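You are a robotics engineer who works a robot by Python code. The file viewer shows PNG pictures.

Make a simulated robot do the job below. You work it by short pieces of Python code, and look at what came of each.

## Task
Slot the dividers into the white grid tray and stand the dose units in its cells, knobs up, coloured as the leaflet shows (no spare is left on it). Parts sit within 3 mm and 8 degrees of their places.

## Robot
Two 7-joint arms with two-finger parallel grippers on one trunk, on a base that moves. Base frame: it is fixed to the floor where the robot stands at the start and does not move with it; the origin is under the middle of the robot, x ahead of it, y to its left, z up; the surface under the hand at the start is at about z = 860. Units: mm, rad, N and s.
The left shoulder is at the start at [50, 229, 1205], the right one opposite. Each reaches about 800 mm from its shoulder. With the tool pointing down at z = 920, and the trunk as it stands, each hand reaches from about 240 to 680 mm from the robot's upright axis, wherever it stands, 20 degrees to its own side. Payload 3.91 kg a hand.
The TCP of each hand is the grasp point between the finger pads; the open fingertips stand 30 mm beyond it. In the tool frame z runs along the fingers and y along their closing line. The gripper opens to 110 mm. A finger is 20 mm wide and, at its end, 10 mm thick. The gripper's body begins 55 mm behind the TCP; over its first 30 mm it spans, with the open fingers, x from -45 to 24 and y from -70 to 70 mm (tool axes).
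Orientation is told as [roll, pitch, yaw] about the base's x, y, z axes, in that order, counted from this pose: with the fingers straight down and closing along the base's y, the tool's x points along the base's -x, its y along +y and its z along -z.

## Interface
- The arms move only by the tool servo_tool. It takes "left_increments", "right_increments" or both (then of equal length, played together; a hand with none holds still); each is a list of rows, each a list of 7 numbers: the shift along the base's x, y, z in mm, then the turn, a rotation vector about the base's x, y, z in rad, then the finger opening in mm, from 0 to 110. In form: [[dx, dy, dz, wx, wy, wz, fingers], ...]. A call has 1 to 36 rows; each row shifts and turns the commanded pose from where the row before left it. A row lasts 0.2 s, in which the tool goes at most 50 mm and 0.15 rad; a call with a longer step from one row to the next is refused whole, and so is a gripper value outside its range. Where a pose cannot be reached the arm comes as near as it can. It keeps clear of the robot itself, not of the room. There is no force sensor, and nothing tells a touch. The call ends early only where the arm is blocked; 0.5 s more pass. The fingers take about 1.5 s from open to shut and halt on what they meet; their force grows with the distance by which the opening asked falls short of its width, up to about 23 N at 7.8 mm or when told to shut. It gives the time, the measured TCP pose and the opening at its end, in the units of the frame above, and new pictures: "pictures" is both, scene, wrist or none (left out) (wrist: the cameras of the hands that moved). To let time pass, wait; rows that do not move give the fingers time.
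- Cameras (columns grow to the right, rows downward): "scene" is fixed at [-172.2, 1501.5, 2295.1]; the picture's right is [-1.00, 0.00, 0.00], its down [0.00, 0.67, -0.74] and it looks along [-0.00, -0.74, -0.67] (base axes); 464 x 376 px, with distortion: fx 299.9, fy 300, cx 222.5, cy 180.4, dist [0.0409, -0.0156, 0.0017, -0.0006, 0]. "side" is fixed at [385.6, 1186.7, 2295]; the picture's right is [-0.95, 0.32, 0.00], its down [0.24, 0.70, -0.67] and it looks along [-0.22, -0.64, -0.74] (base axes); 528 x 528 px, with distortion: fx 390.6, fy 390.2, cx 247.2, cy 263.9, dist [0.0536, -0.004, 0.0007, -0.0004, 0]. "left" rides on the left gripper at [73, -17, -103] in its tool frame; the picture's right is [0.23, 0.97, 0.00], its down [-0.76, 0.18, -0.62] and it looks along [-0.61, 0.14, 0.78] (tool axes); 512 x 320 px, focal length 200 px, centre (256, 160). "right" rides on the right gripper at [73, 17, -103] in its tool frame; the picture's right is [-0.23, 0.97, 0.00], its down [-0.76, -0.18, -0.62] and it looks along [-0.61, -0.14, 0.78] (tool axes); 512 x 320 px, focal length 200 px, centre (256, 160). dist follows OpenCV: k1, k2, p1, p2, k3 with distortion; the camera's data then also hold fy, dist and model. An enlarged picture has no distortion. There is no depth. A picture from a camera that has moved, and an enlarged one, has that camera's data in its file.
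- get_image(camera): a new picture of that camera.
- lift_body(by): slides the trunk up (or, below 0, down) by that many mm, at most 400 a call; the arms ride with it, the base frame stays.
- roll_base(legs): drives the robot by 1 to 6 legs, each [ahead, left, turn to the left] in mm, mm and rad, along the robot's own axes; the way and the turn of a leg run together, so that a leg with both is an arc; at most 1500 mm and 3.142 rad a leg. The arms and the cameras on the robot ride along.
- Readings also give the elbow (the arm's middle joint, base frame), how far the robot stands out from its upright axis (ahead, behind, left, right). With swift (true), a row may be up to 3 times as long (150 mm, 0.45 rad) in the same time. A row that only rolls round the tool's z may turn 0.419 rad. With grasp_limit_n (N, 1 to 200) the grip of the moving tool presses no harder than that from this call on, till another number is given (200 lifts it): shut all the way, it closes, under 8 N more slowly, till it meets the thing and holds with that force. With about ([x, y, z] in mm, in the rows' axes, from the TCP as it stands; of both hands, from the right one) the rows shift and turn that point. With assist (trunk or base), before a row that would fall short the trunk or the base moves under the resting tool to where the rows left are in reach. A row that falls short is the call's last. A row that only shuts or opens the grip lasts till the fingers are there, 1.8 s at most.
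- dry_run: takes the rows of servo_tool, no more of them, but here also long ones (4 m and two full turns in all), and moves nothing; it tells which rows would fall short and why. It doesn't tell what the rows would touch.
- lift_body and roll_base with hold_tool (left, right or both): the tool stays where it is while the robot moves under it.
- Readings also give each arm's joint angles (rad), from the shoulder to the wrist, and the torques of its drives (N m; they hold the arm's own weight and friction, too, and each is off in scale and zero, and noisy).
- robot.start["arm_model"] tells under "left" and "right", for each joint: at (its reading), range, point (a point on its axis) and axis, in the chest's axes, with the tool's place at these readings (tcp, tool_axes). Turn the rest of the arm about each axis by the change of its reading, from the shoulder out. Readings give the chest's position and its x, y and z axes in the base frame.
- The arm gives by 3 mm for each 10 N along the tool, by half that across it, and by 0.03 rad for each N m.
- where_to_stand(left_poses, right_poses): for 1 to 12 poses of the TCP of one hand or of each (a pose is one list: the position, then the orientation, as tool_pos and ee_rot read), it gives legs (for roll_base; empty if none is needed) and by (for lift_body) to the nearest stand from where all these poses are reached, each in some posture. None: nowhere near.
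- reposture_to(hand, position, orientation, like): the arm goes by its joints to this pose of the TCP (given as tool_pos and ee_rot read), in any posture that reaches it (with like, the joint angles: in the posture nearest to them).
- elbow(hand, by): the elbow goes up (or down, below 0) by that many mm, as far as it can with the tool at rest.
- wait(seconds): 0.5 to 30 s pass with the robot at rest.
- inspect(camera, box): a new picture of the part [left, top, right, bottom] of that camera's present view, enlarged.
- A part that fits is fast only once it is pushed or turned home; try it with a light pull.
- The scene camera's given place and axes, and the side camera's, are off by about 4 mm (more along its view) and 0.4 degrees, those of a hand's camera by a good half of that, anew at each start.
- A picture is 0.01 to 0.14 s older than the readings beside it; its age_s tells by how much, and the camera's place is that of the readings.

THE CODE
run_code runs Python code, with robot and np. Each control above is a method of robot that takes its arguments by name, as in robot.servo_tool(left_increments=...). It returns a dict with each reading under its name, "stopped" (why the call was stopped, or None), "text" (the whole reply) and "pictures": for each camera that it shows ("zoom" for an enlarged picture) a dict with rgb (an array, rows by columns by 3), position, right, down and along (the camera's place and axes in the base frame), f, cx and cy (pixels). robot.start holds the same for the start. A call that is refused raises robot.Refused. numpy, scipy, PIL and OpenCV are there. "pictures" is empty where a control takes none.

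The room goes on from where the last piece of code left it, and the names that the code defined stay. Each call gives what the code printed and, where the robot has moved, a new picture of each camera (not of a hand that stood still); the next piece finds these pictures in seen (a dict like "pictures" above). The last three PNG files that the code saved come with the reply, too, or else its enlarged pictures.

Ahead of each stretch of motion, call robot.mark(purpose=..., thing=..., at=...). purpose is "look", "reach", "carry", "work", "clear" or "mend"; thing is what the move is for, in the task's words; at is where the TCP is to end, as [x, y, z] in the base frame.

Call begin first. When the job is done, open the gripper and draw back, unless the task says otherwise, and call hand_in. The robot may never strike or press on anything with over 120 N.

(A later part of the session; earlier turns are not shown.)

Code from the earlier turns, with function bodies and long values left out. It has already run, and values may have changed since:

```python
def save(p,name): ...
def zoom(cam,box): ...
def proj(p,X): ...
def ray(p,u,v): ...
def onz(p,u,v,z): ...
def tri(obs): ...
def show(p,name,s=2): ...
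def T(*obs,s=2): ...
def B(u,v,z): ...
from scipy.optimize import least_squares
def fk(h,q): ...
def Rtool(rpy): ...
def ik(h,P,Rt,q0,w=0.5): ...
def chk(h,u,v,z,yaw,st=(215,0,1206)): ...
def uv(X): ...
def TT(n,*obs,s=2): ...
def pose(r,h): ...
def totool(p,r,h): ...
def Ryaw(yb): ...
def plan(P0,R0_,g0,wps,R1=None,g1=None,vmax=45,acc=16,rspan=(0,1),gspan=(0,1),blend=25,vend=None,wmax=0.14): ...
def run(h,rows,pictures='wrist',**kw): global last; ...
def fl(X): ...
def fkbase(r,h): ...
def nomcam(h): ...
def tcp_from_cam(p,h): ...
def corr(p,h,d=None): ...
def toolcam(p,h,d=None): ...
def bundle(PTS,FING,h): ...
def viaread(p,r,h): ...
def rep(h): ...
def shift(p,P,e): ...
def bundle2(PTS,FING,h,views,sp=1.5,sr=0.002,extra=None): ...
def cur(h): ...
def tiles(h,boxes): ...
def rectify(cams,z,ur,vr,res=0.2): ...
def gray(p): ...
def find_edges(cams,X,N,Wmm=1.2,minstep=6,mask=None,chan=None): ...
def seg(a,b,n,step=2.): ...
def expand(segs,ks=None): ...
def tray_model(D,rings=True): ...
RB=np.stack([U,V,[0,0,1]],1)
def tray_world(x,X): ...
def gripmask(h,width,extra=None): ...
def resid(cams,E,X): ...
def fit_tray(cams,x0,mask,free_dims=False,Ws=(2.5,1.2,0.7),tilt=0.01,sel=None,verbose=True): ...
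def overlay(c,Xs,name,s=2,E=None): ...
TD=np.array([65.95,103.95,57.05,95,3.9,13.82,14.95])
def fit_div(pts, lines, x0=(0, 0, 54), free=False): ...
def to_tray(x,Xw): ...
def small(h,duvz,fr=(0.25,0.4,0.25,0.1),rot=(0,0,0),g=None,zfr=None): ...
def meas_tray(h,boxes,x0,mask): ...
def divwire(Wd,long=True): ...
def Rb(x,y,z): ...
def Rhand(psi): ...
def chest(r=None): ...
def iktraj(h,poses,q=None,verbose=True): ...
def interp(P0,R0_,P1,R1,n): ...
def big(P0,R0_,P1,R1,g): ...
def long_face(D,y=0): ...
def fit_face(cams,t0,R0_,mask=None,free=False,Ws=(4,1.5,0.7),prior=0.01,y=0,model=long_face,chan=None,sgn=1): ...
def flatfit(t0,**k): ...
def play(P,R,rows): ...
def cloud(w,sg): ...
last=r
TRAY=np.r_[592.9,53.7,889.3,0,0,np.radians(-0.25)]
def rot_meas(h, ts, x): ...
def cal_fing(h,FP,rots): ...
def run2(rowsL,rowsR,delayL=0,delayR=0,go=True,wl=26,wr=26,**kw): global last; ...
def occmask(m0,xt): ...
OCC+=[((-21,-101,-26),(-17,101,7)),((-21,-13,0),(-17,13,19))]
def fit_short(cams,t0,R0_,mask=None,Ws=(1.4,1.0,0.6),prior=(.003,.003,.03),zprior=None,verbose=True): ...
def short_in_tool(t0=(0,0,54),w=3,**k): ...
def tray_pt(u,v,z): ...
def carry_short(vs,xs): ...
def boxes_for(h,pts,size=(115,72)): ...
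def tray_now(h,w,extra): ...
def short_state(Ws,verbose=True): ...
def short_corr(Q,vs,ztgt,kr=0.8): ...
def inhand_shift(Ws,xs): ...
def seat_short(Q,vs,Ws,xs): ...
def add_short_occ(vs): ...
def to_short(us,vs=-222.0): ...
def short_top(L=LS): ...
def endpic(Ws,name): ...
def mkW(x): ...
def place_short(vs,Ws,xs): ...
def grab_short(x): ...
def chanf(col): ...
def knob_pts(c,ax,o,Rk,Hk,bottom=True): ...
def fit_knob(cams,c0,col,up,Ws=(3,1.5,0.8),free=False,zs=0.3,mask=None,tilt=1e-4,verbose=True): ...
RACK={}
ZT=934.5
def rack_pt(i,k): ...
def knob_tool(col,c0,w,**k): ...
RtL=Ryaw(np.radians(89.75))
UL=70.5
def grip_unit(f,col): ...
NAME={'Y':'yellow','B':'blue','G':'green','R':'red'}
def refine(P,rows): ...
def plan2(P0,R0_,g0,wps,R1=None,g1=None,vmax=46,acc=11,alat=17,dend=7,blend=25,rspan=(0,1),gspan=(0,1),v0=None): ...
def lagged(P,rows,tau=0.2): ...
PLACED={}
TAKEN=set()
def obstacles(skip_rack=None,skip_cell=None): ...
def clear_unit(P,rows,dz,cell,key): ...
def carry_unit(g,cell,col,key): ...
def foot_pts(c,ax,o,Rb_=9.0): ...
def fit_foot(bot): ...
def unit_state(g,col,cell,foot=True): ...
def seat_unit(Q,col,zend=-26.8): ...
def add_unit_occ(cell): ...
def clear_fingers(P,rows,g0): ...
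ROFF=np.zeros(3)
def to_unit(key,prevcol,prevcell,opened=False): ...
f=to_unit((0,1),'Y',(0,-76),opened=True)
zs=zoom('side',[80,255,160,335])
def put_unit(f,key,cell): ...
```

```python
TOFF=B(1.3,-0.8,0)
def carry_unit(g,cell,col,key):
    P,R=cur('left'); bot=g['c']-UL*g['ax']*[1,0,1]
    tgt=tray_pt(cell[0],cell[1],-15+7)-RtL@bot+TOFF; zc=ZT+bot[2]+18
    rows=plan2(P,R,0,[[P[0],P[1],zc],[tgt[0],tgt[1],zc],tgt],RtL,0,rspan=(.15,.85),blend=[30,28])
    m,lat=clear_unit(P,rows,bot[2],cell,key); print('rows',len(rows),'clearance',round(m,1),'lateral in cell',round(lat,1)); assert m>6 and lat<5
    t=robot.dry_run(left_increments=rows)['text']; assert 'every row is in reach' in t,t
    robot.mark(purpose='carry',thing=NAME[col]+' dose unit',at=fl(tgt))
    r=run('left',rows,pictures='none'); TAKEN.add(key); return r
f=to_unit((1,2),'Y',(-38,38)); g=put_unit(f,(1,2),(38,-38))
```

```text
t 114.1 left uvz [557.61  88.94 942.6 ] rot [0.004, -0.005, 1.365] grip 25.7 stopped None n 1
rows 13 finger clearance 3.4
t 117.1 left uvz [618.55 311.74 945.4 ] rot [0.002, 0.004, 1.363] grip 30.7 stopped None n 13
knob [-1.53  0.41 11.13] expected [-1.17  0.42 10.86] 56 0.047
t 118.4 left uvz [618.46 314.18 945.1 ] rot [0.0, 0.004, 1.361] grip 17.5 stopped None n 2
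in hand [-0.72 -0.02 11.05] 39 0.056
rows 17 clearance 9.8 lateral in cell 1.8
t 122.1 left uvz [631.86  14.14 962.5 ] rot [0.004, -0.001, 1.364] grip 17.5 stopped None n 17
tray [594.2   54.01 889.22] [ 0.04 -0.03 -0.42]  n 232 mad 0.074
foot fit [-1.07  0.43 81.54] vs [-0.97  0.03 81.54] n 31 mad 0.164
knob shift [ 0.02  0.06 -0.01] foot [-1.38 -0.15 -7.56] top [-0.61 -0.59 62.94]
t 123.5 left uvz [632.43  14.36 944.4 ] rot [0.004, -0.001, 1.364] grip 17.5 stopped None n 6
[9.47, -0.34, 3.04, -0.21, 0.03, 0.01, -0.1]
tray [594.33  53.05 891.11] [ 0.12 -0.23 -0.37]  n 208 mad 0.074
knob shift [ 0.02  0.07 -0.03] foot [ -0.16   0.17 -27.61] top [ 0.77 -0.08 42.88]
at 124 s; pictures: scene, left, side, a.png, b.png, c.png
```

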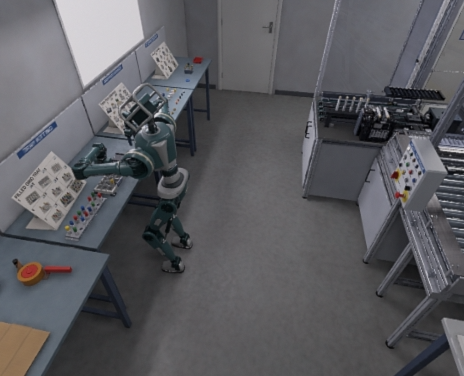

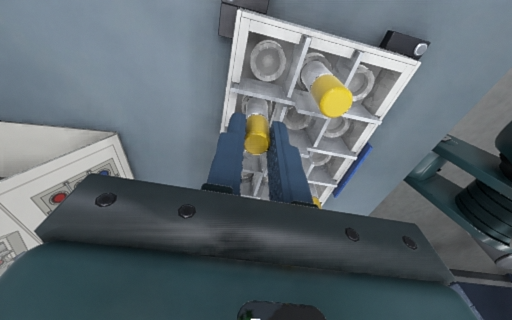

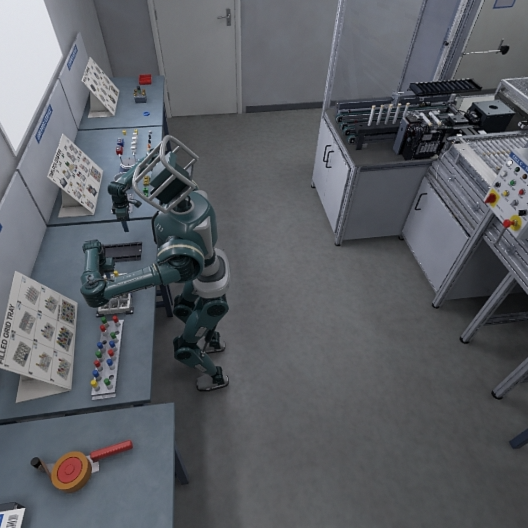

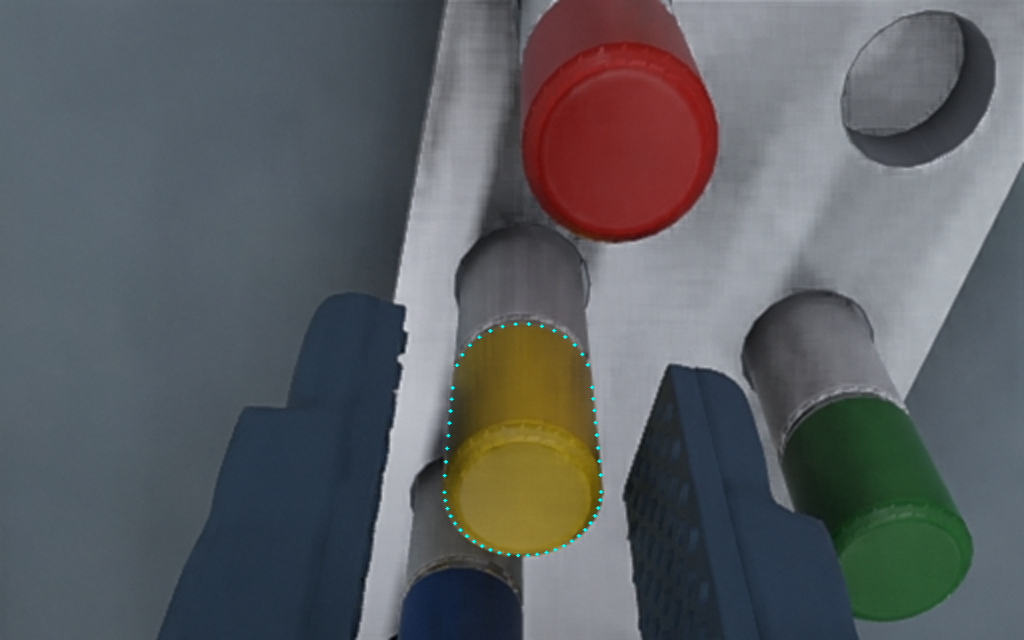

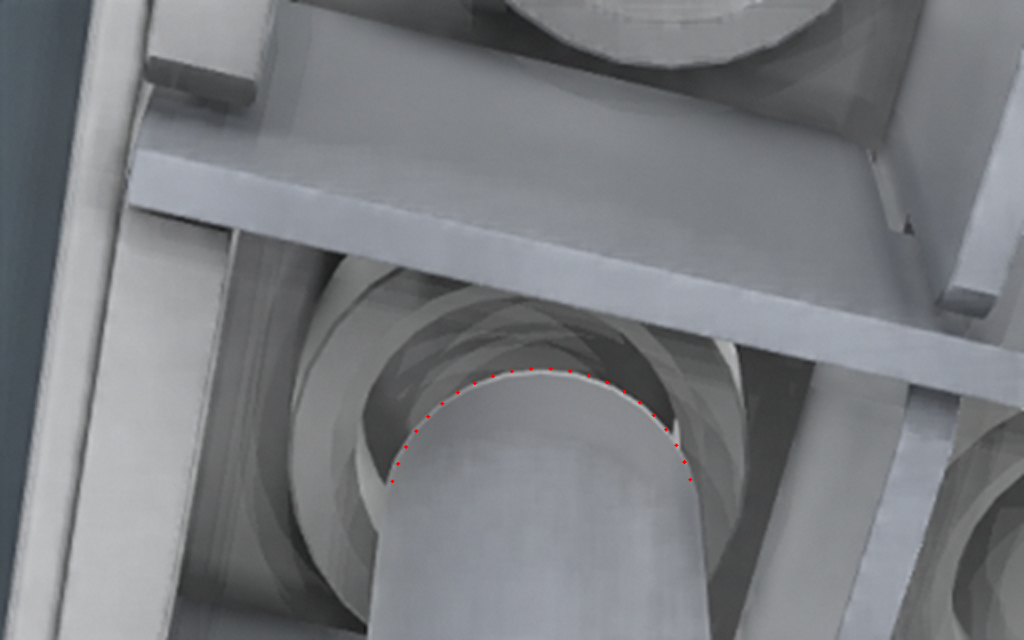

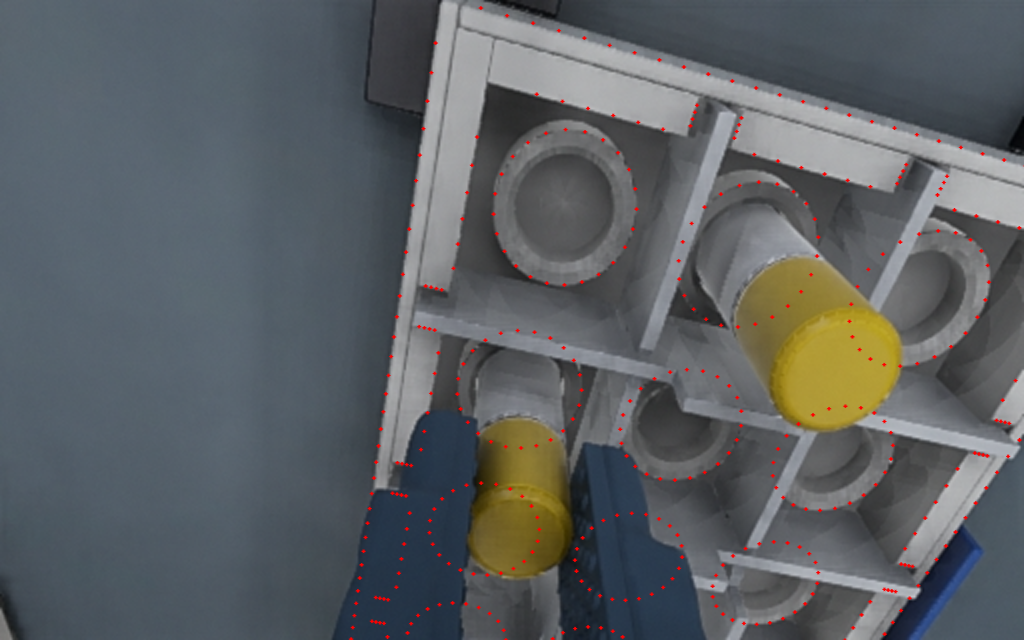

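```python
ROFF=B(-0.2,1.0,0.5)
f=to_unit((1,7),'Y',(38,-38)); g=put_unit(f,(1,7),(38,76))
```

```text
t 124.5 left uvz [632.23  14.32 942.7 ] rot [0.004, -0.001, 1.364] grip 25.4 stopped None n 1
rows 19 finger clearance 3.9
t 128.7 left uvz [618.13 514.7  945.5 ] rot [0.002, -0.003, 1.362] grip 30.2 stopped None n 19
knob [ 0.71 -0.12 11.62] expected [ 1.52  1.05 11.33] 56 0.031
t 129.7 left uvz [618.33 513.73 946.5 ] rot [0.002, -0.003, 1.362] grip 17.5 stopped None n 1
in hand [ 0.6  -0.13 11.26] 39 0.042
rows 19 clearance 9.9 lateral in cell 2.1
t 133.9 left uvz [632.94 129.72 962.4 ] rot [-0.001, 0.001, 1.362] grip 17.5 stopped None n 19
tray [594.18  52.68 889.61] [-0.05 -0.12 -0.28]  n 200 mad 0.064
foot fit [ 0.32  0.2  81.76] vs [ 0.75 -0.08 81.76] n 32 mad 0.15
knob shift [ 0.04  0.05 -0.  ] foot [ 0.73  0.13 -8.23] top [ 1.02 -0.06 62.28]
t 135.5 left uvz [631.59 130.36 944.3 ] rot [-0.001, -0.001, 1.362] grip 17.5 stopped None n 6
[8.08, -0.45, 2.67, -0.15, 0.07, 0.02, -0.02]
tray [593.92  53.27 890.24] [-0.04 -0.08 -0.35]  n 186 mad 0.08
knob shift [ 0.04  0.03 -0.03] foot [ -0.7    0.38 -26.73] top [-0.45  0.13 43.77]
at 136 s; pictures: scene, left, side, a.png, b.png, c.png
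```

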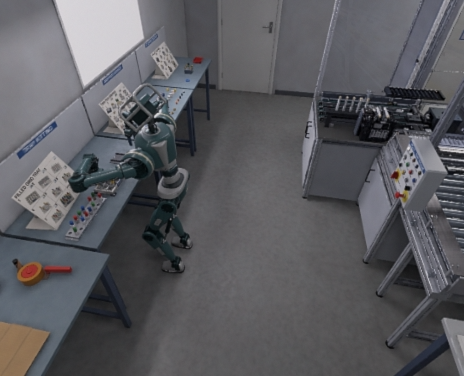

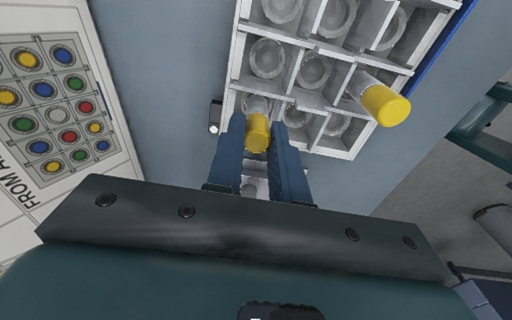

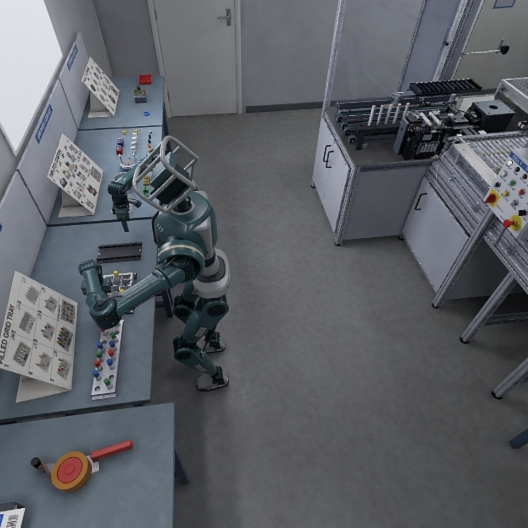

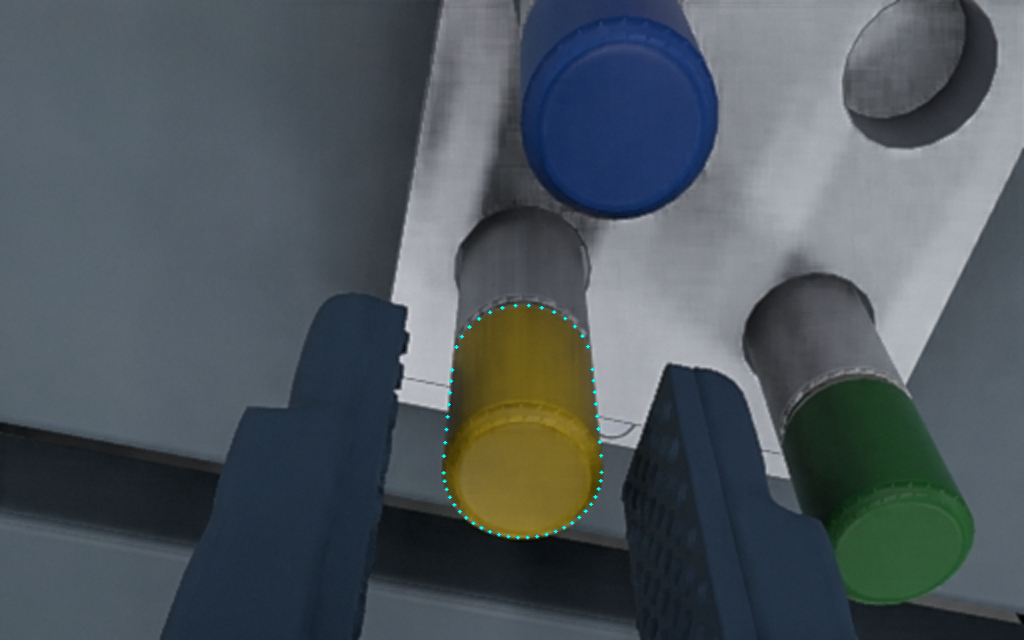

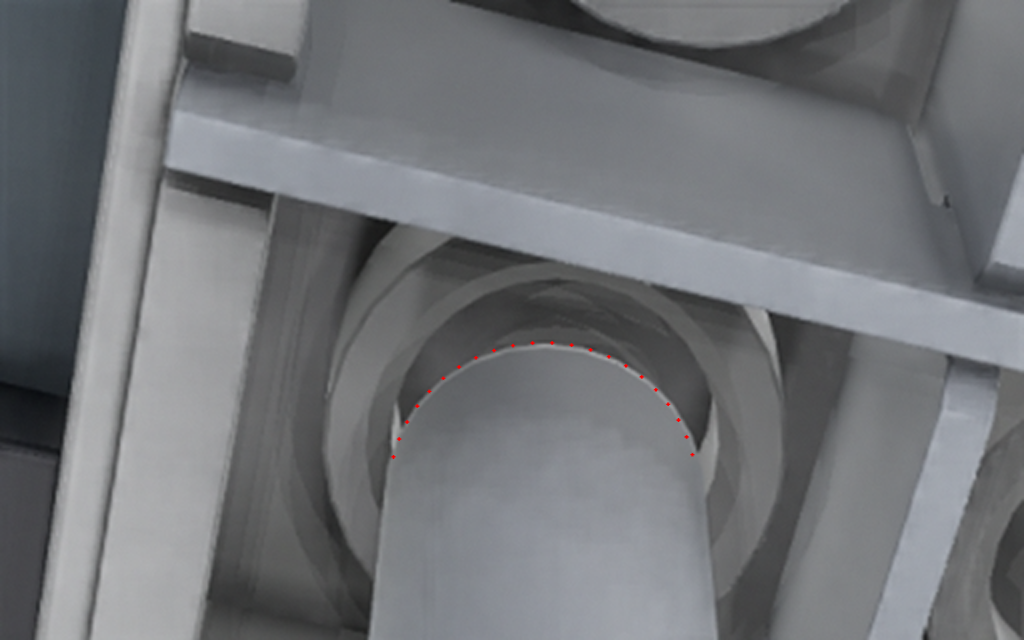

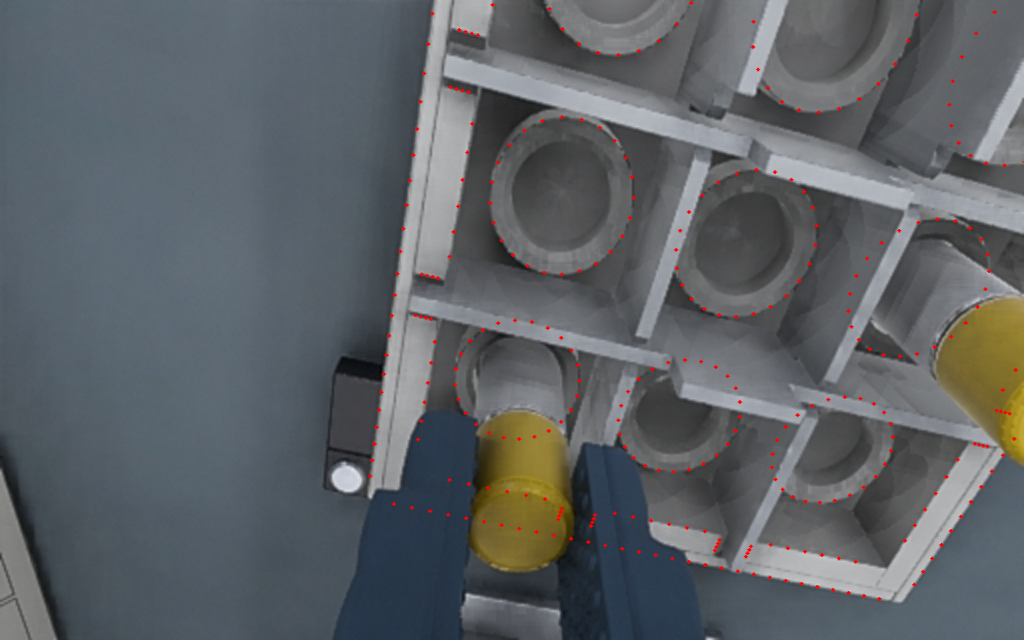

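```python
ROFF=B(-0.2,0.5,0.7); TOFF=B(1.0,-0.6,0)
def carry_unit(g,cell,col,key):
    P,R=cur('left'); bot=g['c']-UL*g['ax']*[1,0,1]
    tgt=tray_pt(cell[0],cell[1],-15+7)-RtL@bot+TOFF; zc=ZT+bot[2]+18
    rows=plan2(P,R,0,[[P[0],P[1],zc],[tgt[0],tgt[1],zc],tgt],RtL,0,rspan=(.15,.85),blend=[30,28])
    m,lat=clear_unit(P,rows,bot[2],cell,key); TAKEN.add(key); mf=clear_fingers(P,[w[:6]+[18] for w in rows],18); TAKEN.discard(key)
    print('rows',len(rows),'clearance',round(m,1),'lateral in cell',round(lat,1),'fingers',round(mf,1)); assert m>6 and lat<5 and mf>4
    t=robot.dry_run(left_increments=rows)['text']; assert 'every row is in reach' in t,t
    robot.mark(purpose='carry',thing=NAME[col]+' dose unit',at=fl(tgt))
    r=run('left',rows,pictures='none'); TAKEN.add(key); return r
f=to_unit((0,3),'Y',(38,76)); g=put_unit(f,(0,3),(-38,-76))
```

```text
t 136.3 left uvz [632.45 130.64 943.  ] rot [-0.001, -0.001, 1.362] grip 25.3 stopped None n 1
rows 13 finger clearance 3.4
t 139.3 left uvz [570.64 354.18 948.  ] rot [0.002, 0.0, 1.358] grip 30.5 stopped None n 13
knob [ 0.14 -1.01 13.4 ] expected [ 0.43 -0.45 13.39] 50 0.039
t 140.2 left uvz [571.95 353.73 948.  ] rot [0.002, 0.0, 1.358] grip 17.7 stopped None n 2
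in hand [ 0.13 -0.04 13.41] 39 0.039
rows 19 clearance 10.2 lateral in cell 1.6 fingers 7.9
t 144.3 left uvz [556.23 -22.21 963.1 ] rot [0.003, -0.005, 1.369] grip 17.7 stopped None n 19
tray [595.44  53.29 887.41] [-0.45  0.46 -0.47]  n 139 mad 0.098
foot fit [-0.48  0.19 84.51] vs [-0.22  0.06 84.51] n 31 mad 0.121
knob shift [-0.3  0.1  0.6] foot [ 0.05 -0.73 -9.04] top [-0.29 -1.86 61.46]
t 145.8 left uvz [557.4  -21.46 945.6 ] rot [0.003, -0.005, 1.369] grip 17.7 stopped None n 6
[9.47, -0.16, 3.4, 0.0, 0.12, 0.18, -0.04]
tray [595.48  53.56 887.19] [-2.11  0.7  -1.25]  n 130 mad 0.127
knob shift [-0.47  0.16  0.92] foot [  0.25  -0.28 -27.48] top [-0.13 -3.32 42.96]
Traceback (most recent call last):
  File "code78", line 12, in <module>
    f=to_unit((0,3),'Y',(38,76)); g=put_unit(f,(0,3),(-38,-76))
                                    ~~~~~~~~^^^^^^^^^^^^^^^^^^^
  File "code75", line 10, in put_unit
    assert Q[1,2]<45.2 and np.abs(Q[:,:2]).max()<1.8,'check seat'
           ^^^^^^^^^^^^^^^^^^^^^^^^^^^^^^^^^^^^^^^^^
AssertionError: check seat
at 146 s; pictures: scene, left, side, a.png, b.png, c.png
```

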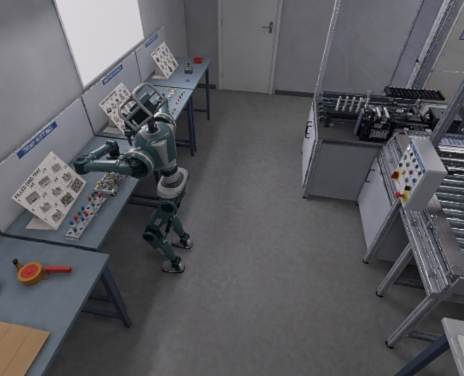

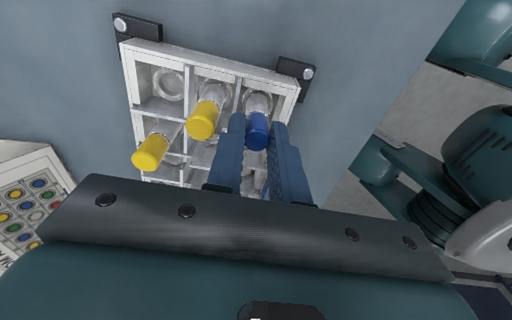

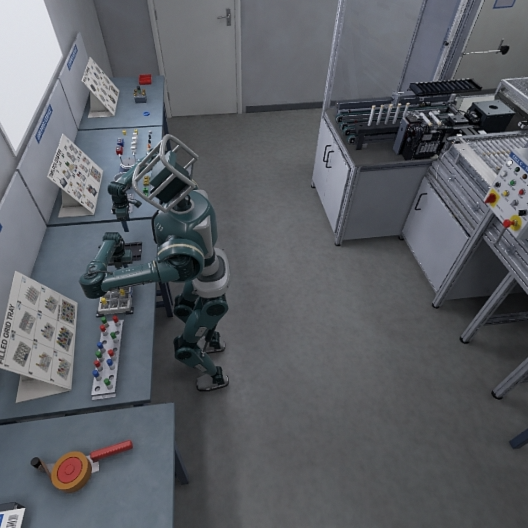

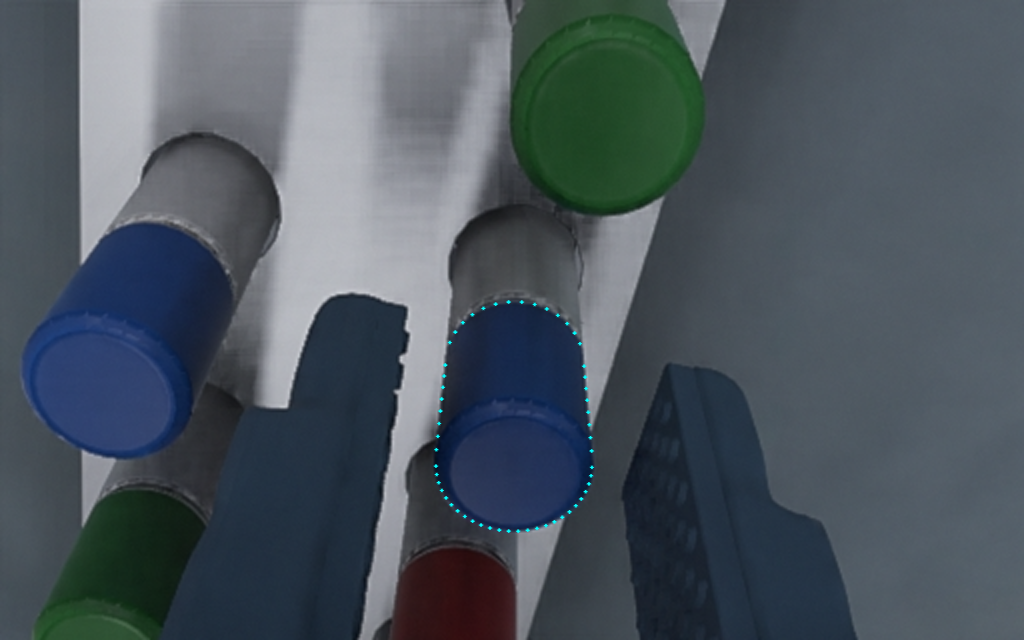

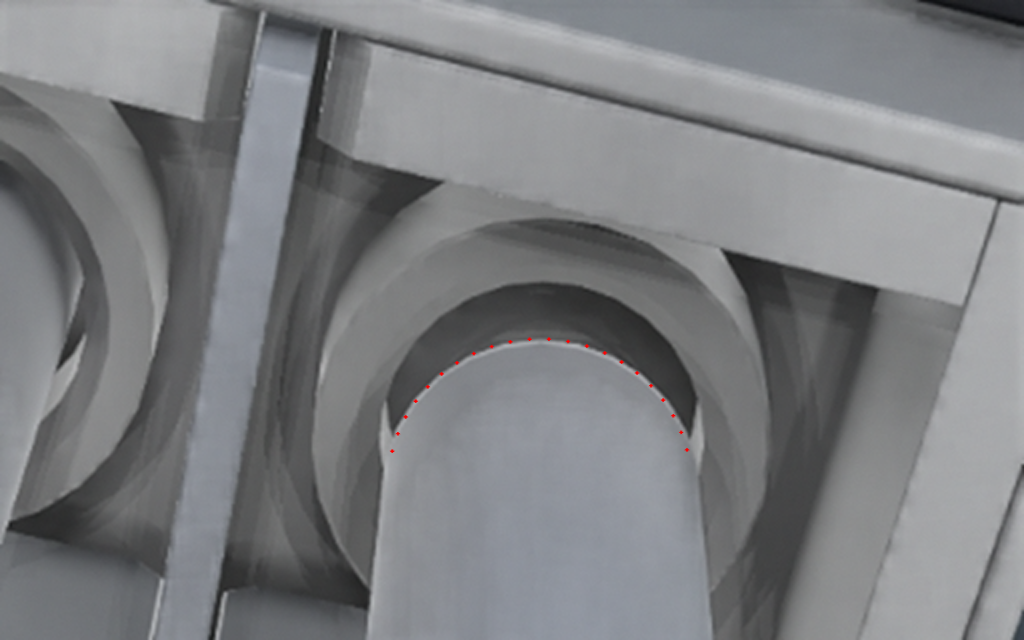

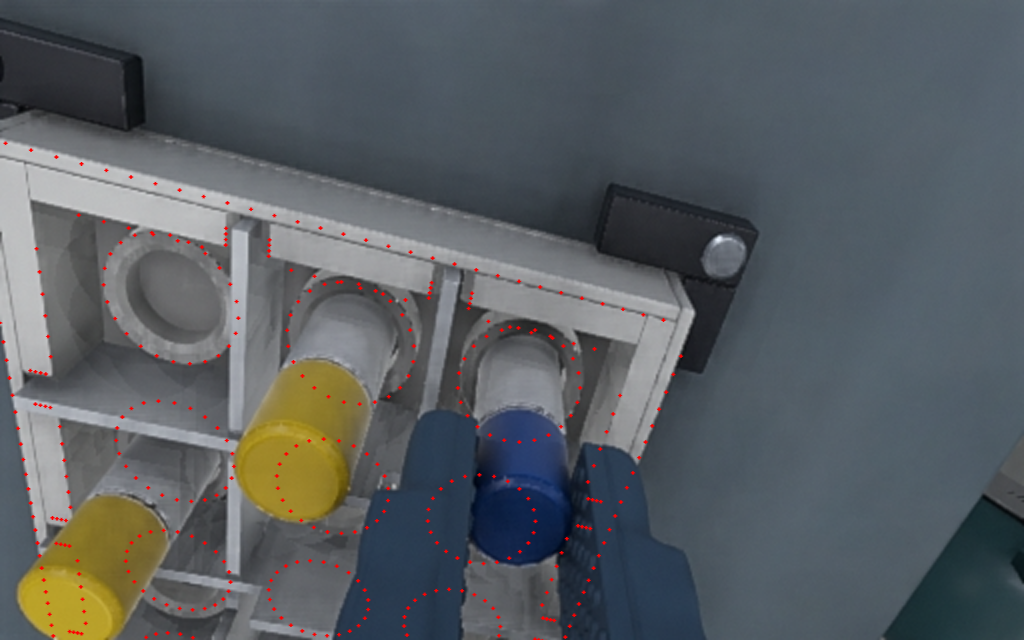

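```python
def fit_tray2(cams,mask,x0):
    X,N=tray_model(TD); best=None
    for st in [(0,0,0),(1.2,0,0),(-1.2,0,0),(0,1.2,0),(0,-1.2,0),(0,0,1.5),(0,0,-1.5)]:
        x=x0.copy(); x[:3]+=st
        for Wm in(1.6,1.0,0.6):
            Xw,R=tray_world(x,X); Nw=np.c_[N[:,:3]@R.T,N[:,3:]@R.T]; E=find_edges(cams,Xw,Nw,Wm,mask=mask)
            lim=np.r_[4,4,4,.003,.003,.004]
            s=least_squares(lambda y:np.r_[resid(cams,E,tray_world(y,X)[0])/.15,(y[3:]-TRAY[3:])/.002],np.clip(x,TRAY-lim*.99,TRAY+lim*.99),loss='cauchy',bounds=(TRAY-lim,TRAY+lim),x_scale=[1,1,1,.01,.01,.01]); x=s.x
        rr=s.fun[:len(E)]*.15; sc=np.sum(np.exp(-(rr/.15)**2))
        if best is None or sc>best[0]: best=(sc,x,len(E),np.median(np.abs(rr)))
    print('tray',best[1][:3],np.degrees(best[1][3:]),'score',round(best[0]),'n',best[2],'mad',round(best[3],3)); return best[1]
def tray_now(h,w,extra):
    ts=tiles(h,boxes_for(h,tray_world(TRAY,tray_model(TD)[0])[0])); cs=[corr(p,h) for p in ts]; P,R=tcp_from_cam(ts[0],h)
    x0=TRAY.copy(); x0[:3]+=uv(P-pose(last,h)[0])/2+[0.9,-0.5,0.3]
    x=fit_tray2(cs,occmask(gripmask(h,w,extra),TRAY),x0); return x,P,R,ts,cs
g,ct=knob_tool('B',(0,0,13.6),18,zs=0.15,Ws=(1.2,.6)); g['bot']=np.array([-0.48,0.19,84.51]); g['c2']=np.array([-0.17,0.06,14.01])
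Q,xt=unit_state(g,'B',(-38,-76),foot=False)
lb=zoom('left',[100,0,340,190]); overlay(corr(lb,'left'),[(tray_world(xt,tray_model(TD)[0])[0],(255,0,0))],'c.png')
```

```text
tray [593.69  52.03 890.06] [-0.04  0.17 -0.17] score 99 n 147 mad 0.072
knob shift [-0.    0.01  0.  ] foot [  0.36   1.05 -27.19] top [ 0.59  0.56 43.31]
at 146 s; pictures: c.png
```

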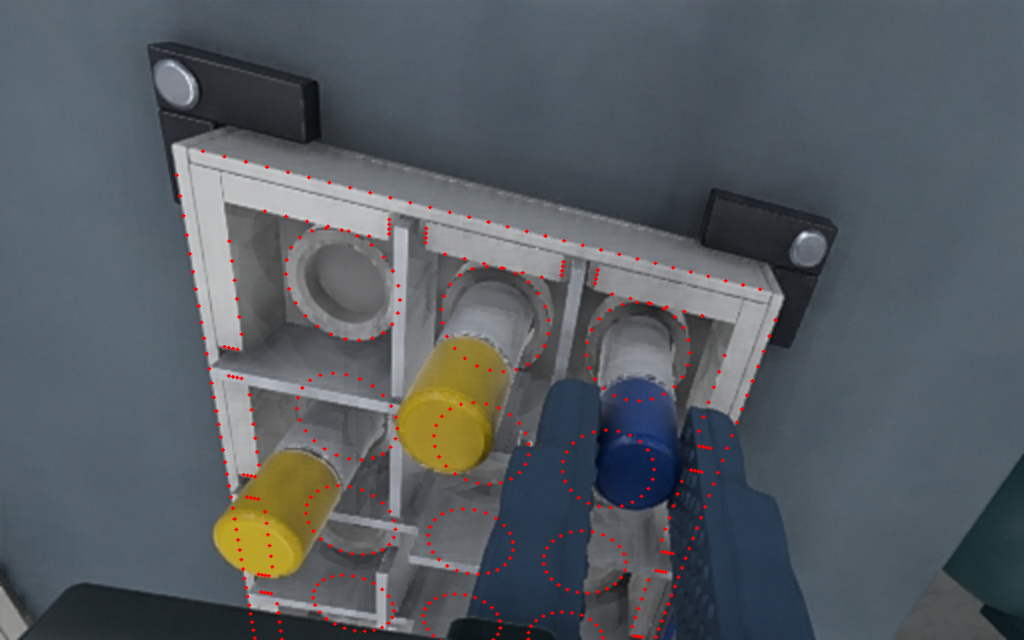

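```python
PLACED[(-38,-76)]='B'; add_unit_occ((-38,-76))
f=to_unit((1,3),'B',(-38,-76)); g=put_unit(f,(1,3),(0,-38))
```

```text
t 146.4 left uvz [557.58 -22.34 944.5 ] rot [0.002, -0.005, 1.369] grip 25.5 stopped None n 1
rows 16 finger clearance 3.6
t 150.1 left uvz [618.59 353.81 947.7 ] rot [0.0, 0.001, 1.357] grip 31.4 stopped None n 16
knob [ 0.79  1.01 12.83] expected [ 0.78  1.09 12.88] 54 0.031
t 150.9 left uvz [617.02 353.49 948.  ] rot [0.0, 0.001, 1.357] grip 17.3 stopped None n 2
in hand [-0.43 -0.21 13.52] 41 0.036
rows 18 clearance 16.3 lateral in cell 1.1 fingers 8.1
t 154.9 left uvz [593.15  14.26 964.5 ] rot [-0.002, 0.004, 1.367] grip 17.3 stopped None n 18
tray [593.92  52.75 889.95] [-0.01  0.04 -0.07] score 156 n 212 mad 0.066
foot fit [-0.65 -0.05 84.78] vs [-0.95  0.01 84.78] n 28 mad 0.197
knob shift [-0.47  0.22  0.76] foot [-0.3  -0.8  -9.52] top [-0.59 -0.14 60.98]
t 156.4 left uvz [593.88  16.15 948.2 ] rot [-0.002, 0.004, 1.367] grip 17.3 stopped None n 6
[9.03, 0.37, 3.07, -0.02, 0.07, 0.08, 0.0]
tray [594.06  52.02 891.11] [ 0.09 -0.04 -0.21] score 143 n 195 mad 0.059
knob shift [-0.61  0.22  1.  ] foot [ -0.1    0.54 -27.27] top [-0.39  1.13 43.23]
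at 156 s; pictures: scene, left, side, a.png, b.png, c.png
```

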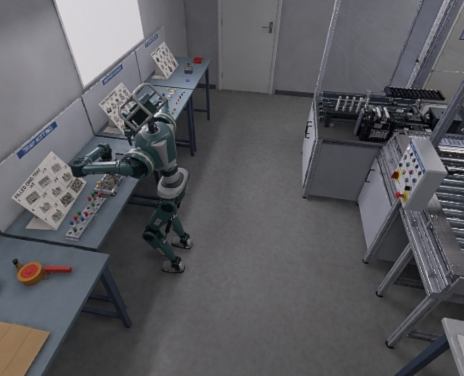

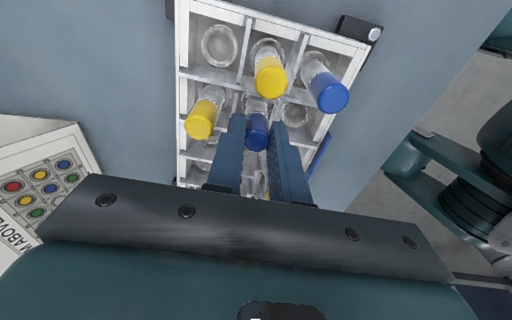

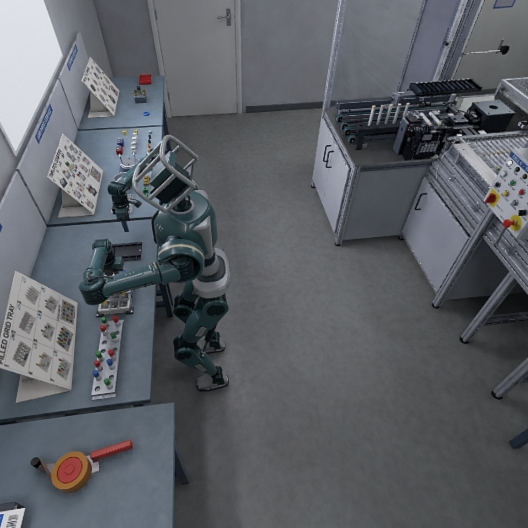

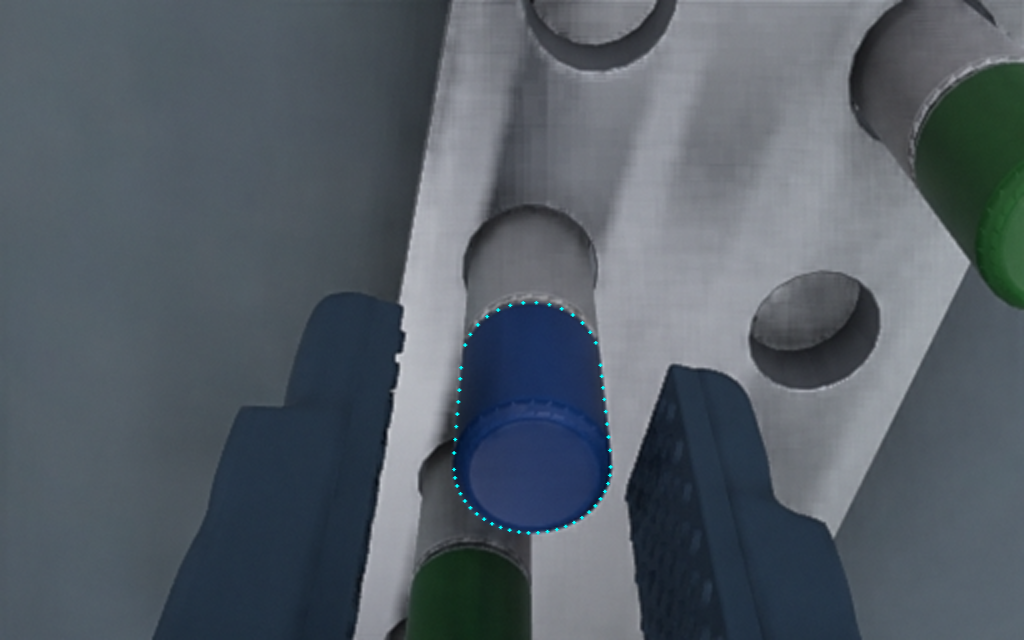

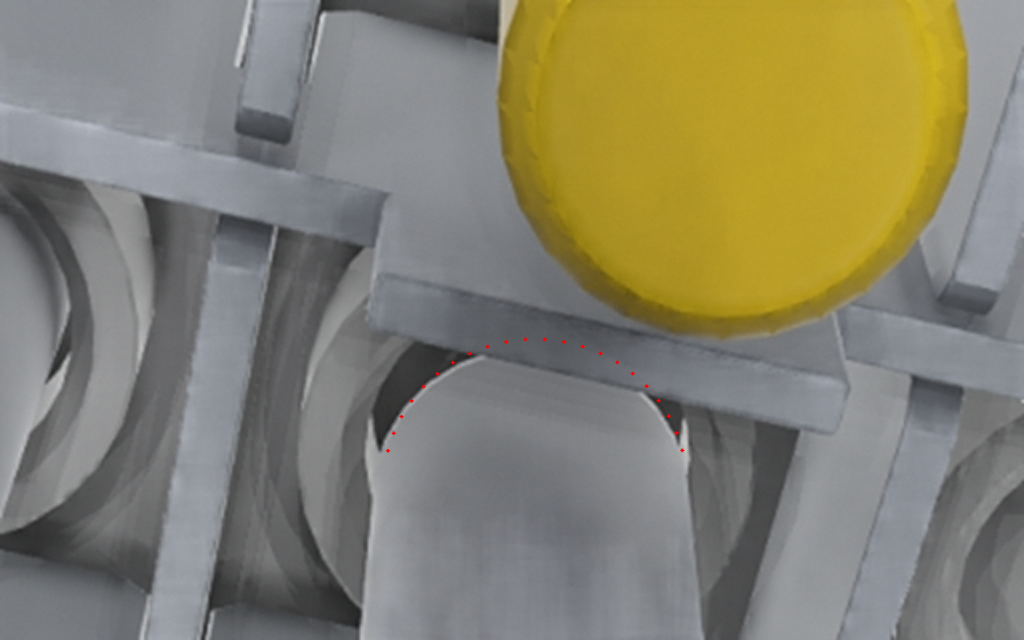

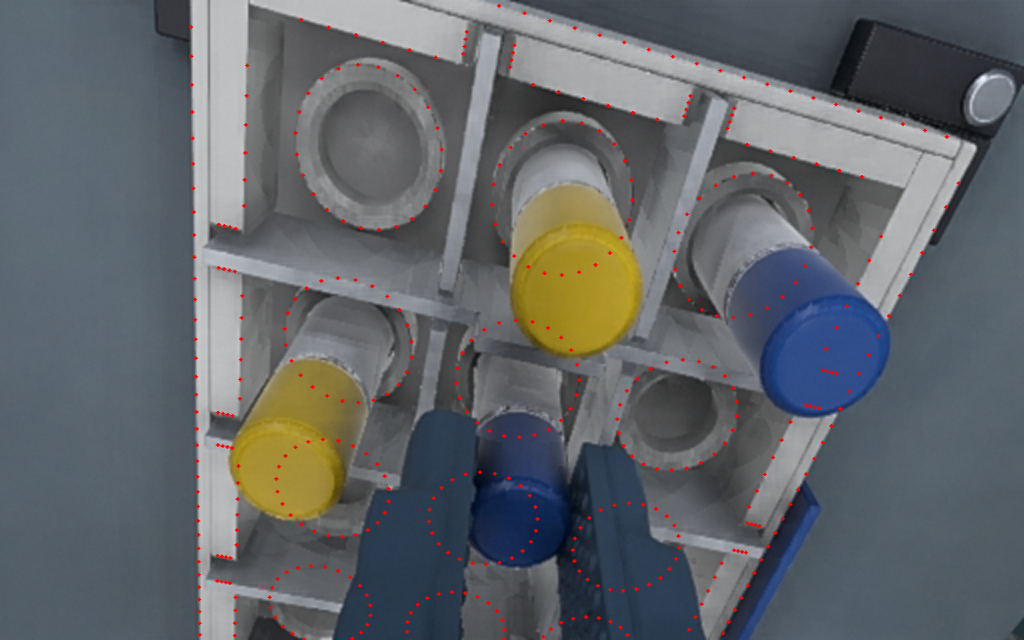

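```python
f=to_unit((0,5),'B',(0,-38)); g=put_unit(f,(0,5),(-38,76))
```

```text
t 157.0 left uvz [593.08  16.08 946.9 ] rot [-0.002, 0.004, 1.367] grip 25.1 stopped None n 1
rows 17 finger clearance 3.8
t 160.7 left uvz [573.33 434.05 947.3 ] rot [-0.004, -0.002, 1.366] grip 30.5 stopped None n 17
knob [ 1.1  -0.4  12.59] expected [ 1.    0.68 12.61] 49 0.036
t 161.7 left uvz [573.35 433.95 947.4 ] rot [0.005, -0.002, 1.364] grip 17.4 stopped None n 1
in hand [ 0.71 -0.11 12.38] 36 0.034
rows 17 clearance 10.1 lateral in cell 2.4 fingers 16.4
t 165.5 left uvz [555.83 129.92 964.2 ] rot [0.005, -0.002, 1.364] grip 17.4 stopped None n 17
tray [594.03  53.19 890.48] [ 0.01  0.07 -0.16] score 109 n 170 mad 0.089
foot fit [ 0.4  -0.37 82.91] vs [ 0.67 -0.04 82.91] n 31 mad 0.098
knob shift [-0.07  0.07  0.03] foot [-0.26 -0.25 -8.8 ] top [-0.44 -0.47 61.7 ]
t 166.9 left uvz [555.8  128.58 946.  ] rot [0.005, -0.002, 1.364] grip 17.4 stopped None n 6
[7.35, -0.33, 2.58, 0.14, 0.09, 0.01, 0.01]
tray [594.78  54.26 890.  ] [-0.    0.17 -0.11] score 100 n 164 mad 0.085
knob shift [-0.08  0.09  0.06] foot [ -0.38  -0.11 -26.77] top [-0.73 -0.48 43.73]
at 167 s; pictures: scene, left, side, a.png, b.png, c.png
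```

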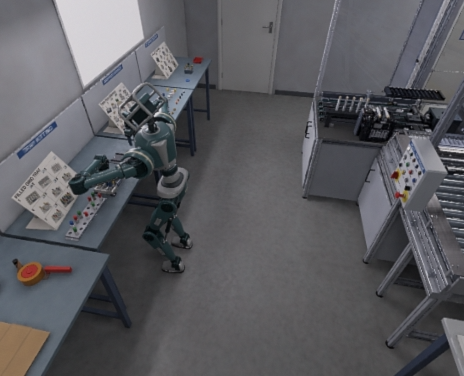

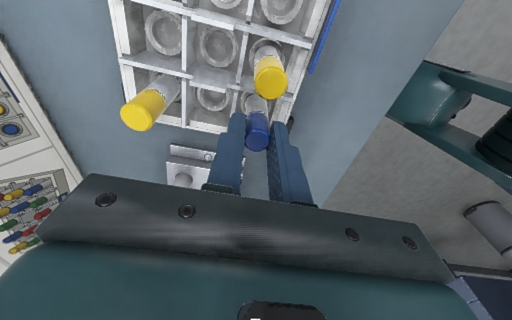

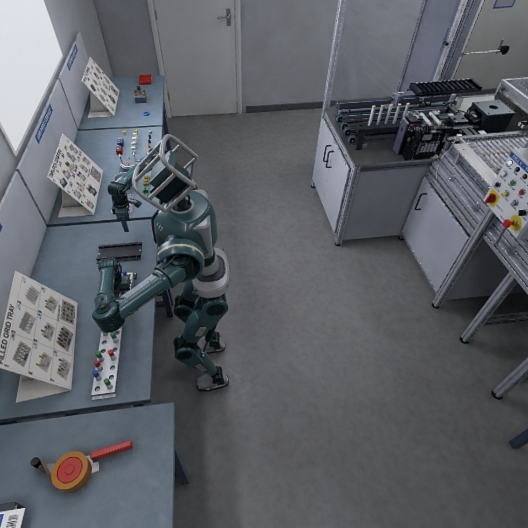

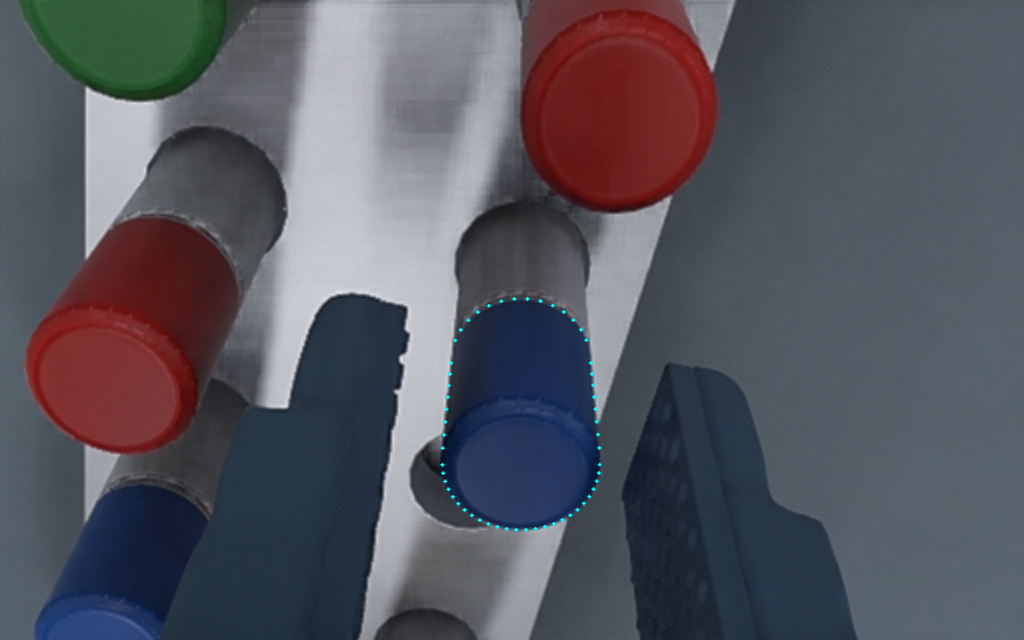

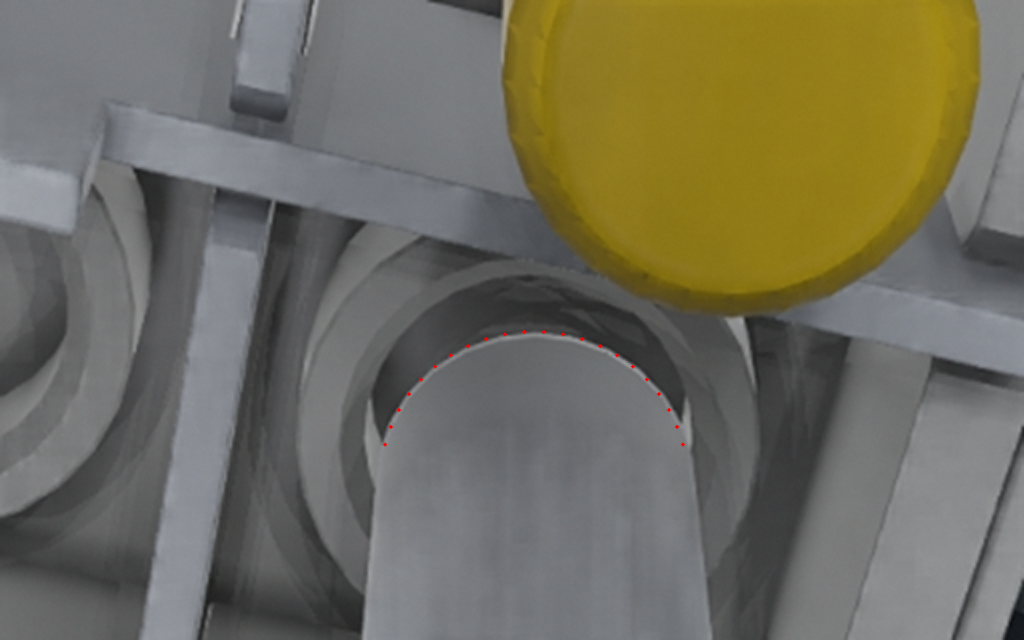

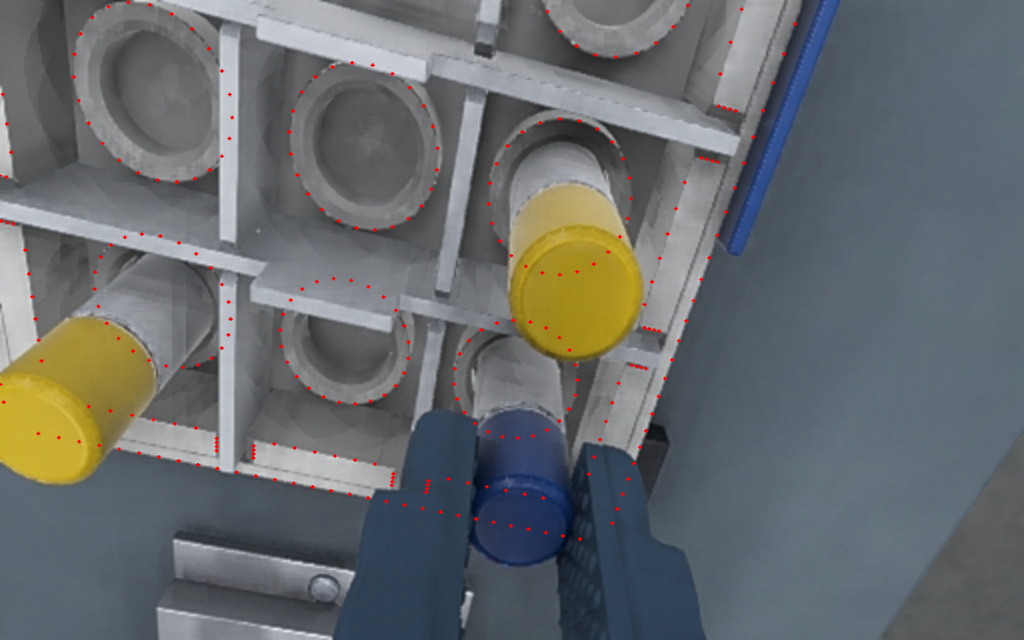

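```python
ROFF=B(-0.2,0.0,0.3)
f=to_unit((1,6),'B',(-38,76)); g=put_unit(f,(1,6),(38,38))
```

```text
t 167.5 left uvz [555.58 129.66 943.6 ] rot [0.005, -0.002, 1.364] grip 25.4 stopped None n 1
rows 15 finger clearance 3.6
t 170.9 left uvz [618.11 472.54 946.7 ] rot [-0.006, 0.001, 1.36] grip 30.5 stopped None n 15
knob [-0.53 -0.75 12.54] expected [-1.17  0.02 12.01] 52 0.046
t 172.1 left uvz [618.08 473.66 947.2 ] rot [-0.006, 0.001, 1.36] grip 17.6 stopped None n 2
in hand [-0.44 -0.18 12.8 ] 39 0.03
rows 19 clearance 9.8 lateral in cell 1.2 fingers 21.2
t 176.2 left uvz [632.37  91.73 963.  ] rot [0.003, 0.0, 1.363] grip 17.6 stopped None n 19
tray [595.49  53.1  890.09] [-0.13 -0.17 -0.18] score 118 n 169 mad 0.075
foot fit [-1.02 -0.02 83.48] vs [-0.77 -0.08 83.48] n 30 mad 0.117
knob shift [-0.15  0.1   0.18] foot [-0.33  0.86 -8.83] top [ 0.08  0.33 61.67]
t 177.7 left uvz [632.32  90.49 946.7 ] rot [0.002, 0.0, 1.363] grip 17.6 stopped None n 6
[8.62, -0.54, 2.79, -0.25, 0.04, 0.01, -0.06]
tray [594.71  53.24 890.38] [-0.06 -0.17 -0.18] score 108 n 155 mad 0.078
knob shift [-0.28  0.13  0.38] foot [  0.37   0.28 -26.98] top [ 0.7  -0.27 43.52]
at 178 s; pictures: scene, left, side, a.png, b.png, c.png
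```

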